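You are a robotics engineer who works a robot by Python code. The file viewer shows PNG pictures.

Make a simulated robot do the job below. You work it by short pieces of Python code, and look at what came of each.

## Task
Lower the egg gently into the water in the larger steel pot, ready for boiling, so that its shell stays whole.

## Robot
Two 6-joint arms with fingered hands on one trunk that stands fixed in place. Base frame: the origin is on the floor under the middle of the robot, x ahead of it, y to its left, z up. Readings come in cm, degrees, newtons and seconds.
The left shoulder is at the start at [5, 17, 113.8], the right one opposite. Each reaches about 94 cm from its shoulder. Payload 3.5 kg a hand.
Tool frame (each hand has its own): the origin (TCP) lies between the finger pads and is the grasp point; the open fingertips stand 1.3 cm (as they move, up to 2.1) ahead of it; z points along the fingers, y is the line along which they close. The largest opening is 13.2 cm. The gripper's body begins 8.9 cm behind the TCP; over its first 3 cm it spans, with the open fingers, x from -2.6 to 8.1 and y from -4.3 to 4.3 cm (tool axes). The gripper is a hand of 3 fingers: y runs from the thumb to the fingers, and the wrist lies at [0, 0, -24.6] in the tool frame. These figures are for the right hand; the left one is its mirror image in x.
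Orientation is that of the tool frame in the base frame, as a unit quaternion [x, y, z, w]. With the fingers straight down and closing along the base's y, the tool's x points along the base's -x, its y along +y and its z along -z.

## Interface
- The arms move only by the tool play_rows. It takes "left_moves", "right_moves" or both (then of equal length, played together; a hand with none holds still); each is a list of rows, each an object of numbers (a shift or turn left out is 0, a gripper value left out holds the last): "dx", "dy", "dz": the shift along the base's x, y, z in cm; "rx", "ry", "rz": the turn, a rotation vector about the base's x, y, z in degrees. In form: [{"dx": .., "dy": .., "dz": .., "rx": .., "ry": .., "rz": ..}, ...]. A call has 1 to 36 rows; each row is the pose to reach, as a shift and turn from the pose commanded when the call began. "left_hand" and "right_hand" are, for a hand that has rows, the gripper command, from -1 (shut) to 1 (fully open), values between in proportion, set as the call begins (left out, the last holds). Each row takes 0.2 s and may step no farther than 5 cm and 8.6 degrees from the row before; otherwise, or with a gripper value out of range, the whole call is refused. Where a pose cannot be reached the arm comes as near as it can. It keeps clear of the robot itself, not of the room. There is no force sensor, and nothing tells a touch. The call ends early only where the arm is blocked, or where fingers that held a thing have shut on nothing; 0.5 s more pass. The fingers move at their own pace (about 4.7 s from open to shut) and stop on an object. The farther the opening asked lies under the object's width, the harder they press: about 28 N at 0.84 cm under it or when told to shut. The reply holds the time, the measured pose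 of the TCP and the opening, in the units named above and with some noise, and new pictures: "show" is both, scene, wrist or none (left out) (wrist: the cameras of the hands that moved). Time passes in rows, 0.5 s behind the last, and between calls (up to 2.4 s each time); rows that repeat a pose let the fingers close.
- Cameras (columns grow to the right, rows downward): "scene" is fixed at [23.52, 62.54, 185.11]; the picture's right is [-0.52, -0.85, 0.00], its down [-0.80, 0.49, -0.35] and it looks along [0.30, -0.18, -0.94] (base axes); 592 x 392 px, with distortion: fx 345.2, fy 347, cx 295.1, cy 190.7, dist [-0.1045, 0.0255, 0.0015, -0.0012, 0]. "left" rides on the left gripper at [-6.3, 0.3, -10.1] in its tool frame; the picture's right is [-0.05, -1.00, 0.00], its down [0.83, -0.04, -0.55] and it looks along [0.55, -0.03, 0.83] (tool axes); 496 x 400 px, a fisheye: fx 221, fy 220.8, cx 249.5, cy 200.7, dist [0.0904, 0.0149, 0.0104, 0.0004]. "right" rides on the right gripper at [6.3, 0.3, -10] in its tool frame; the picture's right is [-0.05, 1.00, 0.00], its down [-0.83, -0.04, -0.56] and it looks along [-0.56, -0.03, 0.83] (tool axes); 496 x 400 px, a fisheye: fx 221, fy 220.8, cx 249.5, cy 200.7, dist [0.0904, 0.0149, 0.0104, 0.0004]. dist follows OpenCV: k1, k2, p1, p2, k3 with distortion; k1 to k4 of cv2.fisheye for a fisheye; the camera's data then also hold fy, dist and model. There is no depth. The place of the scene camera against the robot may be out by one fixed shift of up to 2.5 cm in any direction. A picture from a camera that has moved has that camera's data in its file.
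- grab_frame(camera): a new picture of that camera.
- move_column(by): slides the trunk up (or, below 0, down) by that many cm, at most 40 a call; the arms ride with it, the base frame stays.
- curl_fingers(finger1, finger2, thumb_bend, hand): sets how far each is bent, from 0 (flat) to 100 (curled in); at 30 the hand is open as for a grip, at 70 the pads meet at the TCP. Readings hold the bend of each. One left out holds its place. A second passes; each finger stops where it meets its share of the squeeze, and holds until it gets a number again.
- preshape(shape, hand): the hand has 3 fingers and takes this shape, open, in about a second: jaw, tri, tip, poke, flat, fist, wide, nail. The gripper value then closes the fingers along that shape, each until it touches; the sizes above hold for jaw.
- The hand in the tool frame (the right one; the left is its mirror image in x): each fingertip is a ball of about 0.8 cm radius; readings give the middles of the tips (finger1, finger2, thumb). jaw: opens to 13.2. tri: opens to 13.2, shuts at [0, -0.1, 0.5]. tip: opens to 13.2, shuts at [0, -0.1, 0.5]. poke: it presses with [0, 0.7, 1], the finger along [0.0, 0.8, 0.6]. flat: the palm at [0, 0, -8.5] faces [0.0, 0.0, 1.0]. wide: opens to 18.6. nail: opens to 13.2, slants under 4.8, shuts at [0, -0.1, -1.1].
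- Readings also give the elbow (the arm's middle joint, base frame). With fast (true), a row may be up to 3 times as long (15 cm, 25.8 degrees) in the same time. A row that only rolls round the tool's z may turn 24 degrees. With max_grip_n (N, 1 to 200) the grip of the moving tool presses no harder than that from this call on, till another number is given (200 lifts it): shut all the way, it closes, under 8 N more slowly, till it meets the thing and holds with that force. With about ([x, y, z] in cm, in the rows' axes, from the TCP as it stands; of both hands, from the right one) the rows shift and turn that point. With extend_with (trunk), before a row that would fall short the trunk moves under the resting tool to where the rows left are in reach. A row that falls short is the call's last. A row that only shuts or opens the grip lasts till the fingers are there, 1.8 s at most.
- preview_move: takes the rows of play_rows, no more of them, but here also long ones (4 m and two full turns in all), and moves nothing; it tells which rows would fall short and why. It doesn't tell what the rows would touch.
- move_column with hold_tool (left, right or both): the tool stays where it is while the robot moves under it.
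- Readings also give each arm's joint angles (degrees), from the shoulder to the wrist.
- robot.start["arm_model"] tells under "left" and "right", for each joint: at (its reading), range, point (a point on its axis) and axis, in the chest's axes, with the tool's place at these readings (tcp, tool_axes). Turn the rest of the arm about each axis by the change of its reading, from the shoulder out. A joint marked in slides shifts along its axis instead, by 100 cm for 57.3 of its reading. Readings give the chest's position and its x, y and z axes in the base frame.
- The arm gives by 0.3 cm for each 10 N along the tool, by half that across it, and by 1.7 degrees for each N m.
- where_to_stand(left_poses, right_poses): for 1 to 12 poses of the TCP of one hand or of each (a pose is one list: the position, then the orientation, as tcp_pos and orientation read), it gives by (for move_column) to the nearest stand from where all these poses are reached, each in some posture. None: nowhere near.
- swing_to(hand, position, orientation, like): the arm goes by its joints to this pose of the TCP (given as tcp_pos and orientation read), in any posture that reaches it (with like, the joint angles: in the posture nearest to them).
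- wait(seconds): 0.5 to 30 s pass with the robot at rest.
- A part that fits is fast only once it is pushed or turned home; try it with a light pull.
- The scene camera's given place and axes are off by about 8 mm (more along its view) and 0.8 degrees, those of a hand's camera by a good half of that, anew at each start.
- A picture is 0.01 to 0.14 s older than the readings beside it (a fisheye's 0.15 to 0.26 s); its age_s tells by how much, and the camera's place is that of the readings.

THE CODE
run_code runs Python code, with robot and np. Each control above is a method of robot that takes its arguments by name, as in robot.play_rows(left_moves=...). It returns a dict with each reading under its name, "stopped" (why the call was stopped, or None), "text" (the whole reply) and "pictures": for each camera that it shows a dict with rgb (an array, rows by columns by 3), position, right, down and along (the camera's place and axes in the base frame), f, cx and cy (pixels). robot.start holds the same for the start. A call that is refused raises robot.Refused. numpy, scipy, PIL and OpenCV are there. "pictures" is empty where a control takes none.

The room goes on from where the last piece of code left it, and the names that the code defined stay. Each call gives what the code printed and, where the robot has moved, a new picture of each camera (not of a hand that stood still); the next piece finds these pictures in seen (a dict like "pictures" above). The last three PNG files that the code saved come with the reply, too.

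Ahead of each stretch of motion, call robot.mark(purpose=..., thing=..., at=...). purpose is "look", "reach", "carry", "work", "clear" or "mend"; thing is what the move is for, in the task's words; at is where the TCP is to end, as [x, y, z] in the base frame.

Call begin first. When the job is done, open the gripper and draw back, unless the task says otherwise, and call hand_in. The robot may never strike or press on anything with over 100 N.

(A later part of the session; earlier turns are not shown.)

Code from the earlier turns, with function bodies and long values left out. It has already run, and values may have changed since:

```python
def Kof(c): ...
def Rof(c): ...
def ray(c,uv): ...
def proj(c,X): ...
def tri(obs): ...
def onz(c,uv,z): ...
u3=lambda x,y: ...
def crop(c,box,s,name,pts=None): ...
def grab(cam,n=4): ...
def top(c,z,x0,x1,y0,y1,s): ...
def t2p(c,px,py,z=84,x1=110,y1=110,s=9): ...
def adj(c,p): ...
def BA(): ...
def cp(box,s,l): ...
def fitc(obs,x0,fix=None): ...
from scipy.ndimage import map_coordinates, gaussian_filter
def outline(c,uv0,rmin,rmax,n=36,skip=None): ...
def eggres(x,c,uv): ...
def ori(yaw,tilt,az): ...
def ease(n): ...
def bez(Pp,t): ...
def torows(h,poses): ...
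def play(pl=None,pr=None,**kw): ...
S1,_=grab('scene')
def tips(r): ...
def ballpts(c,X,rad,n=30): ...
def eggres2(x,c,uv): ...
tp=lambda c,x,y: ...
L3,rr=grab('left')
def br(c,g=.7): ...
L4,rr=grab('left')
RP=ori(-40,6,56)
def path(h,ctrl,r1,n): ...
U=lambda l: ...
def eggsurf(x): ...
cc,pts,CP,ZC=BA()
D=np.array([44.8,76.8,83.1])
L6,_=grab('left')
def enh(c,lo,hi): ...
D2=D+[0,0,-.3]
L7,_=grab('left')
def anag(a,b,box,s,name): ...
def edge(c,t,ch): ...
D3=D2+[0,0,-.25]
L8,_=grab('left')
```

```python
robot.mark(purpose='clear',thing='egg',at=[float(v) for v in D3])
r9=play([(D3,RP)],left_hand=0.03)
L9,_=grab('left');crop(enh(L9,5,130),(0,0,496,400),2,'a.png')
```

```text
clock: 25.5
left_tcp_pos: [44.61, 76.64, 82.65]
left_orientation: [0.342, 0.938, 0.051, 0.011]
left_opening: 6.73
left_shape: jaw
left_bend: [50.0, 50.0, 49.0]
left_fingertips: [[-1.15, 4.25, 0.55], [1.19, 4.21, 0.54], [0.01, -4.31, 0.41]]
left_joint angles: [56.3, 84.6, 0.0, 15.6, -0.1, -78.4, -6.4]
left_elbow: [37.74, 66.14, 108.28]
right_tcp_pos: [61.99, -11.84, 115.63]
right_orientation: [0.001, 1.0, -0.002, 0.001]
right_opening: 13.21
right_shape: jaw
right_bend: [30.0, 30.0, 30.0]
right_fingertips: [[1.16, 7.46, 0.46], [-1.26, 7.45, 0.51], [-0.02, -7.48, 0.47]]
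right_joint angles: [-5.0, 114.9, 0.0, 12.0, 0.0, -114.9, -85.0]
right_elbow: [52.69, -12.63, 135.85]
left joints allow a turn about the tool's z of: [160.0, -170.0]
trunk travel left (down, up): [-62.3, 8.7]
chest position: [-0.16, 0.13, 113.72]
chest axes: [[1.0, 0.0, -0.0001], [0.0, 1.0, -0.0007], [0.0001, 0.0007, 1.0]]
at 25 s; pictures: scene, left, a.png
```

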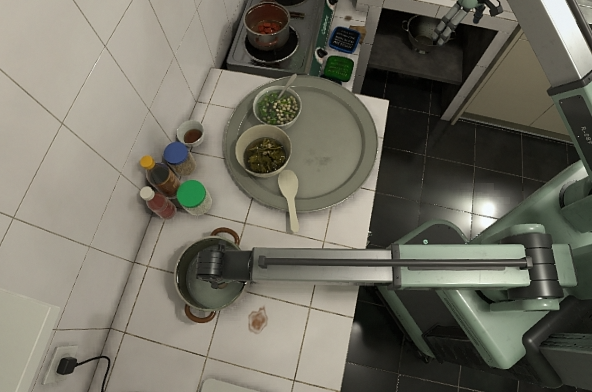

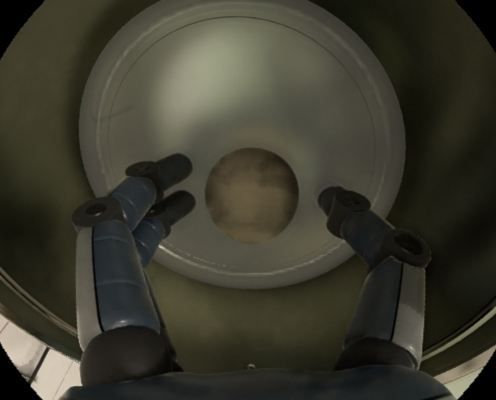

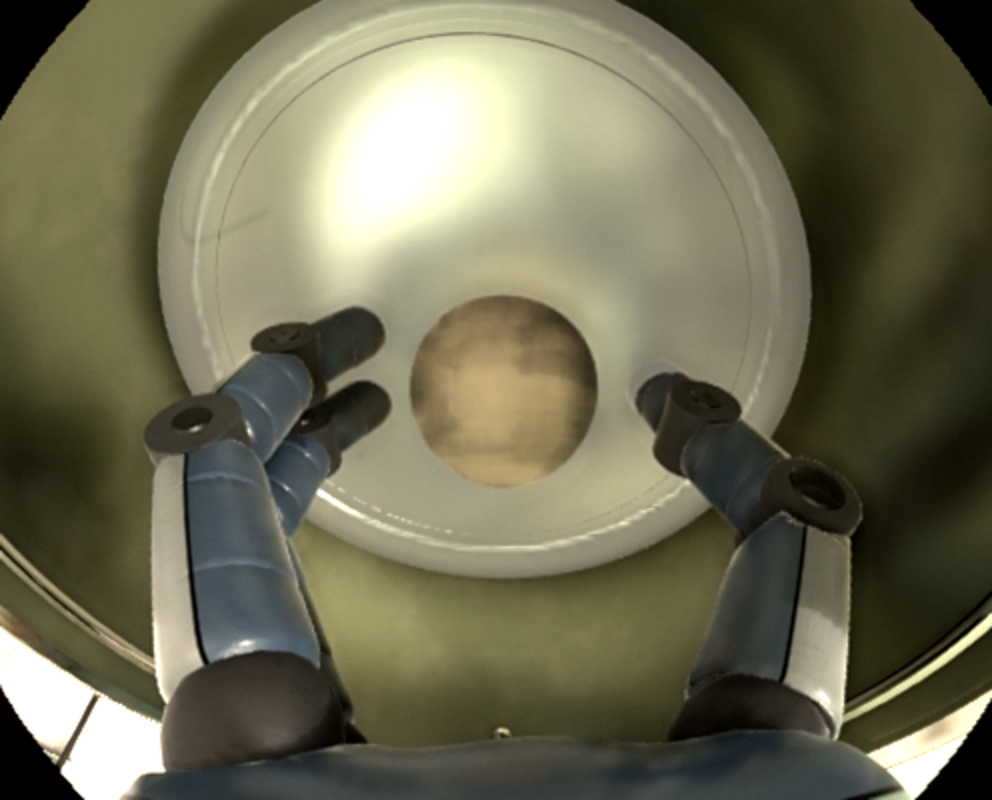

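```python
UP=np.array([44.8,76.8,98.]);END=np.array([43.,58.,107.])
robot.mark(purpose='clear',thing='egg',at=[float(v) for v in END])
r10=play(path('left',[UP],RP,10),show='wrist')
crop(br(r10['pictures']['left']),(120,0,380,250),4,'a.png')
if r10['stopped'] is None:
    r11=play(path('left',[[44.4,73,105],END],ori(-48,3,48),12),left_hand=1)
    S9,_=grab('scene');crop(br(S9),(160,215,270,335),9,'b.png')
    d=dict(S9);d['rgb']=np.dstack([S1['rgb'][...,1],S9['rgb'][...,1],S9['rgb'][...,1]]);crop(d,(120,0,400,340),3,'c.png')
```

```text
clock: 27.8
left_tcp_pos: [44.54, 76.99, 97.95]
left_orientation: [0.342, 0.938, 0.052, 0.011]
left_opening: 6.73
left_shape: jaw
left_bend: [50.0, 49.0, 49.0]
left_fingertips: [[-1.15, 4.25, 0.55], [1.19, 4.21, 0.54], [0.01, -4.31, 0.41]]
left_joint angles: [56.4, 97.3, 0.0, 15.8, -0.1, -91.1, -6.6]
left_elbow: [37.62, 66.33, 121.37]
right_tcp_pos: [61.99, -11.84, 115.62]
right_orientation: [0.001, 1.0, -0.002, 0.0]
right_opening: 13.21
right_shape: jaw
right_bend: [30.0, 30.0, 30.0]
right_fingertips: [[1.16, 7.46, 0.46], [-1.26, 7.45, 0.51], [-0.02, -7.48, 0.47]]
right_joint angles: [-5.0, 114.9, 0.0, 12.0, 0.0, -114.9, -85.0]
right_elbow: [52.69, -12.63, 135.85]
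left joints allow a turn about the tool's z of: [160.0, -170.0]
trunk travel left (down, up): [-62.3, 8.7]
chest position: [-0.16, 0.13, 113.72]
chest axes: [[1.0, 0.0, -0.0001], [0.0, 1.0, -0.0007], [0.0001, 0.0007, 1.0]]
clock: 31.4
left_tcp_pos: [42.95, 57.94, 107.05]
left_orientation: [0.405, 0.914, 0.025, 0.009]
left_opening: 13.2
left_shape: jaw
left_bend: [30.0, 29.0, 28.0]
left_fingertips: [[-1.2, 7.38, 0.48], [1.19, 7.5, 0.54], [-0.05, -7.63, 0.35]]
left_joint angles: [47.2, 108.3, 0.0, 8.7, 0.0, -105.1, -5.0]
left_elbow: [35.48, 49.89, 128.45]
right_tcp_pos: [61.99, -11.86, 115.62]
right_orientation: [0.001, 1.0, -0.001, 0.0]
right_opening: 13.21
right_shape: jaw
right_bend: [30.0, 30.0, 30.0]
right_fingertips: [[1.16, 7.46, 0.46], [-1.26, 7.45, 0.51], [-0.02, -7.48, 0.47]]
right_joint angles: [-5.0, 114.9, 0.0, 12.0, 0.0, -114.9, -85.0]
right_elbow: [52.69, -12.63, 135.85]
left joints allow a turn about the tool's z of: [160.0, -170.0]
trunk travel left (down, up): [-62.3, 8.7]
chest position: [-0.16, 0.11, 113.72]
chest axes: [[1.0, 0.0, -0.0001], [0.0, 1.0, -0.0005], [0.0001, 0.0005, 1.0]]
at 31 s; pictures: scene, left, a.png, b.png, c.png
```

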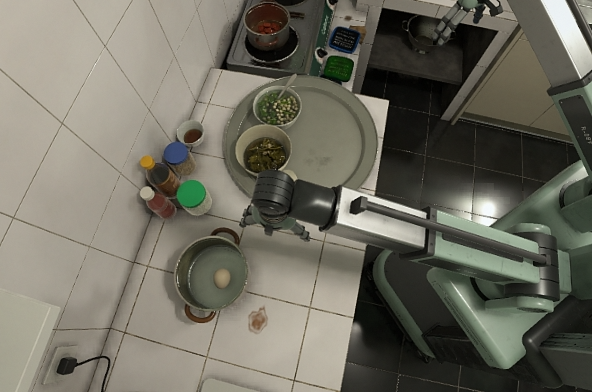

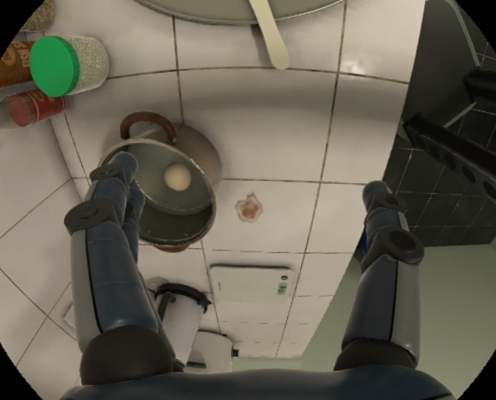

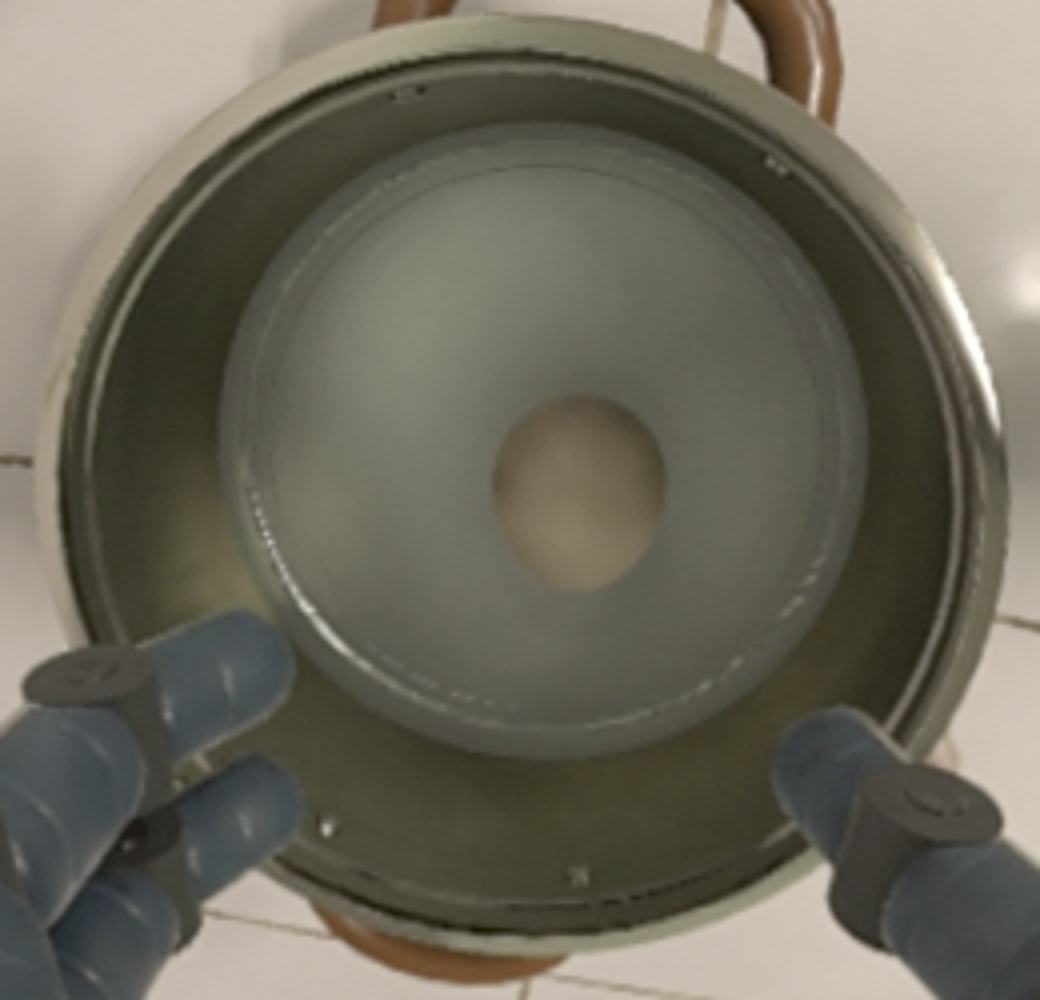

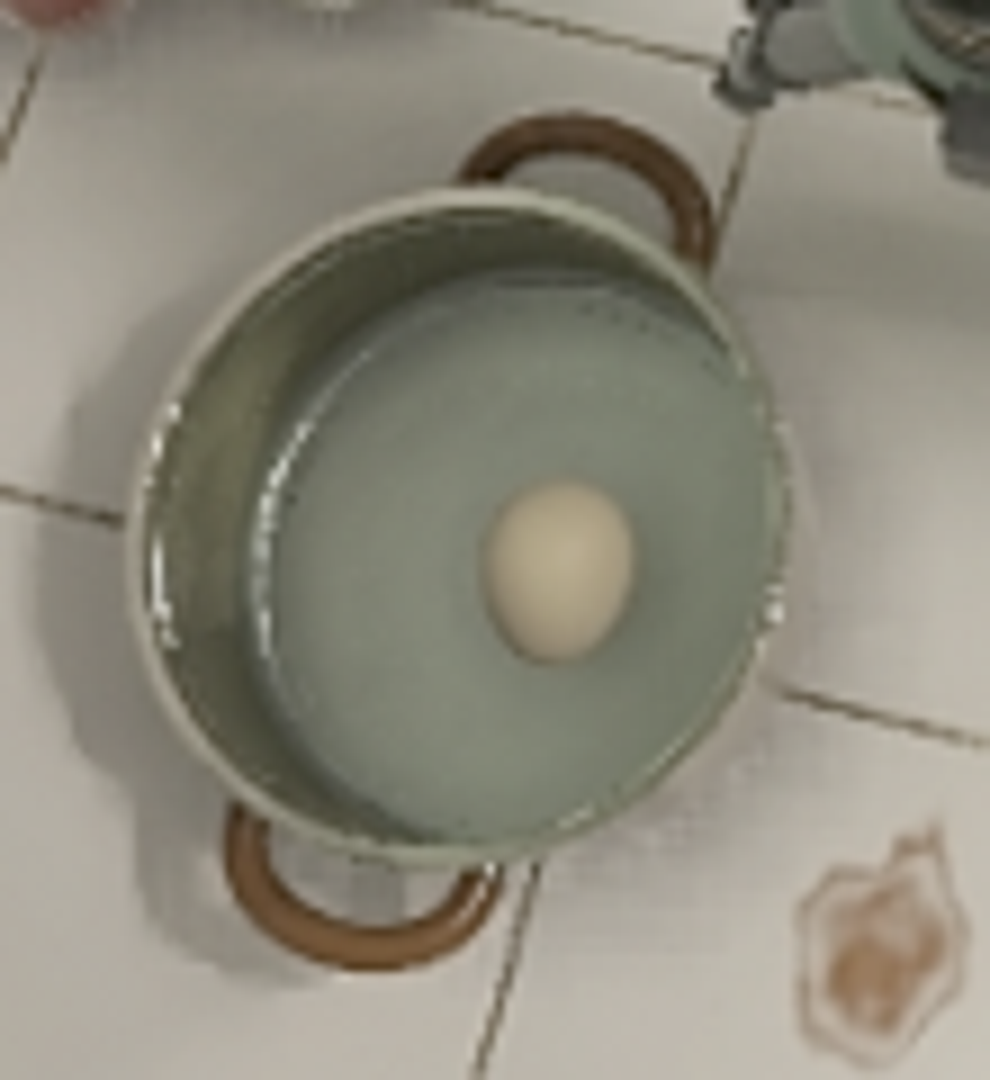

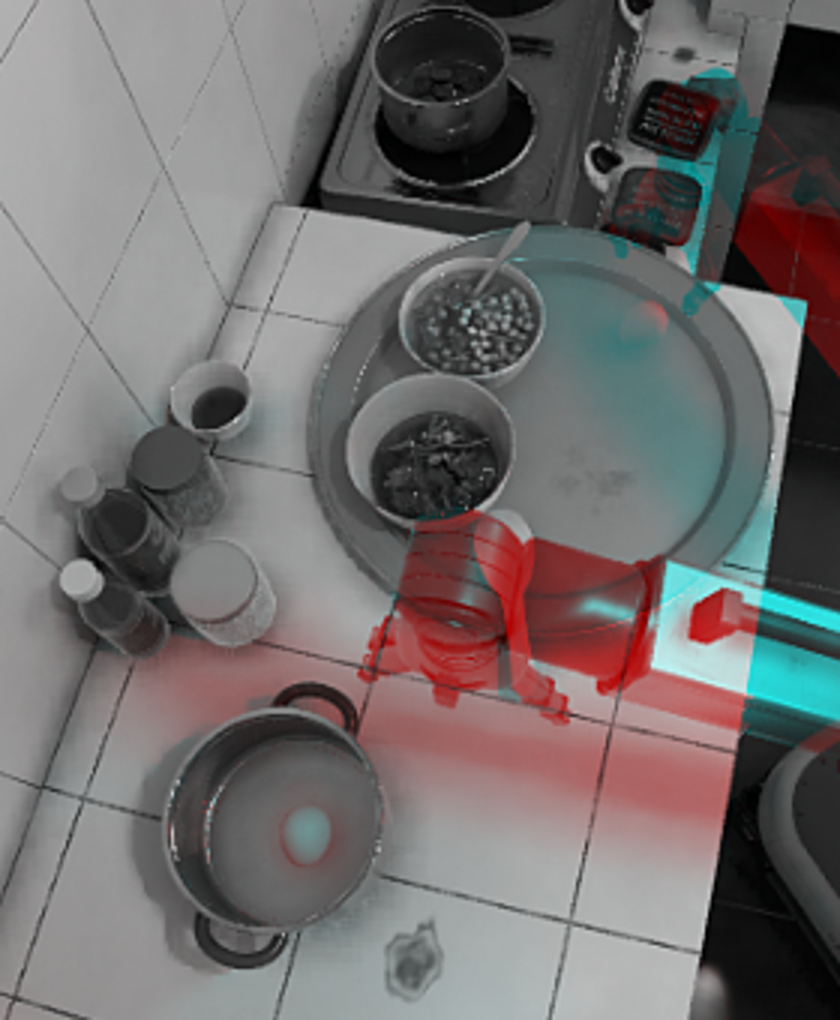

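Request:
hand_in()

```text
Handed in.
```

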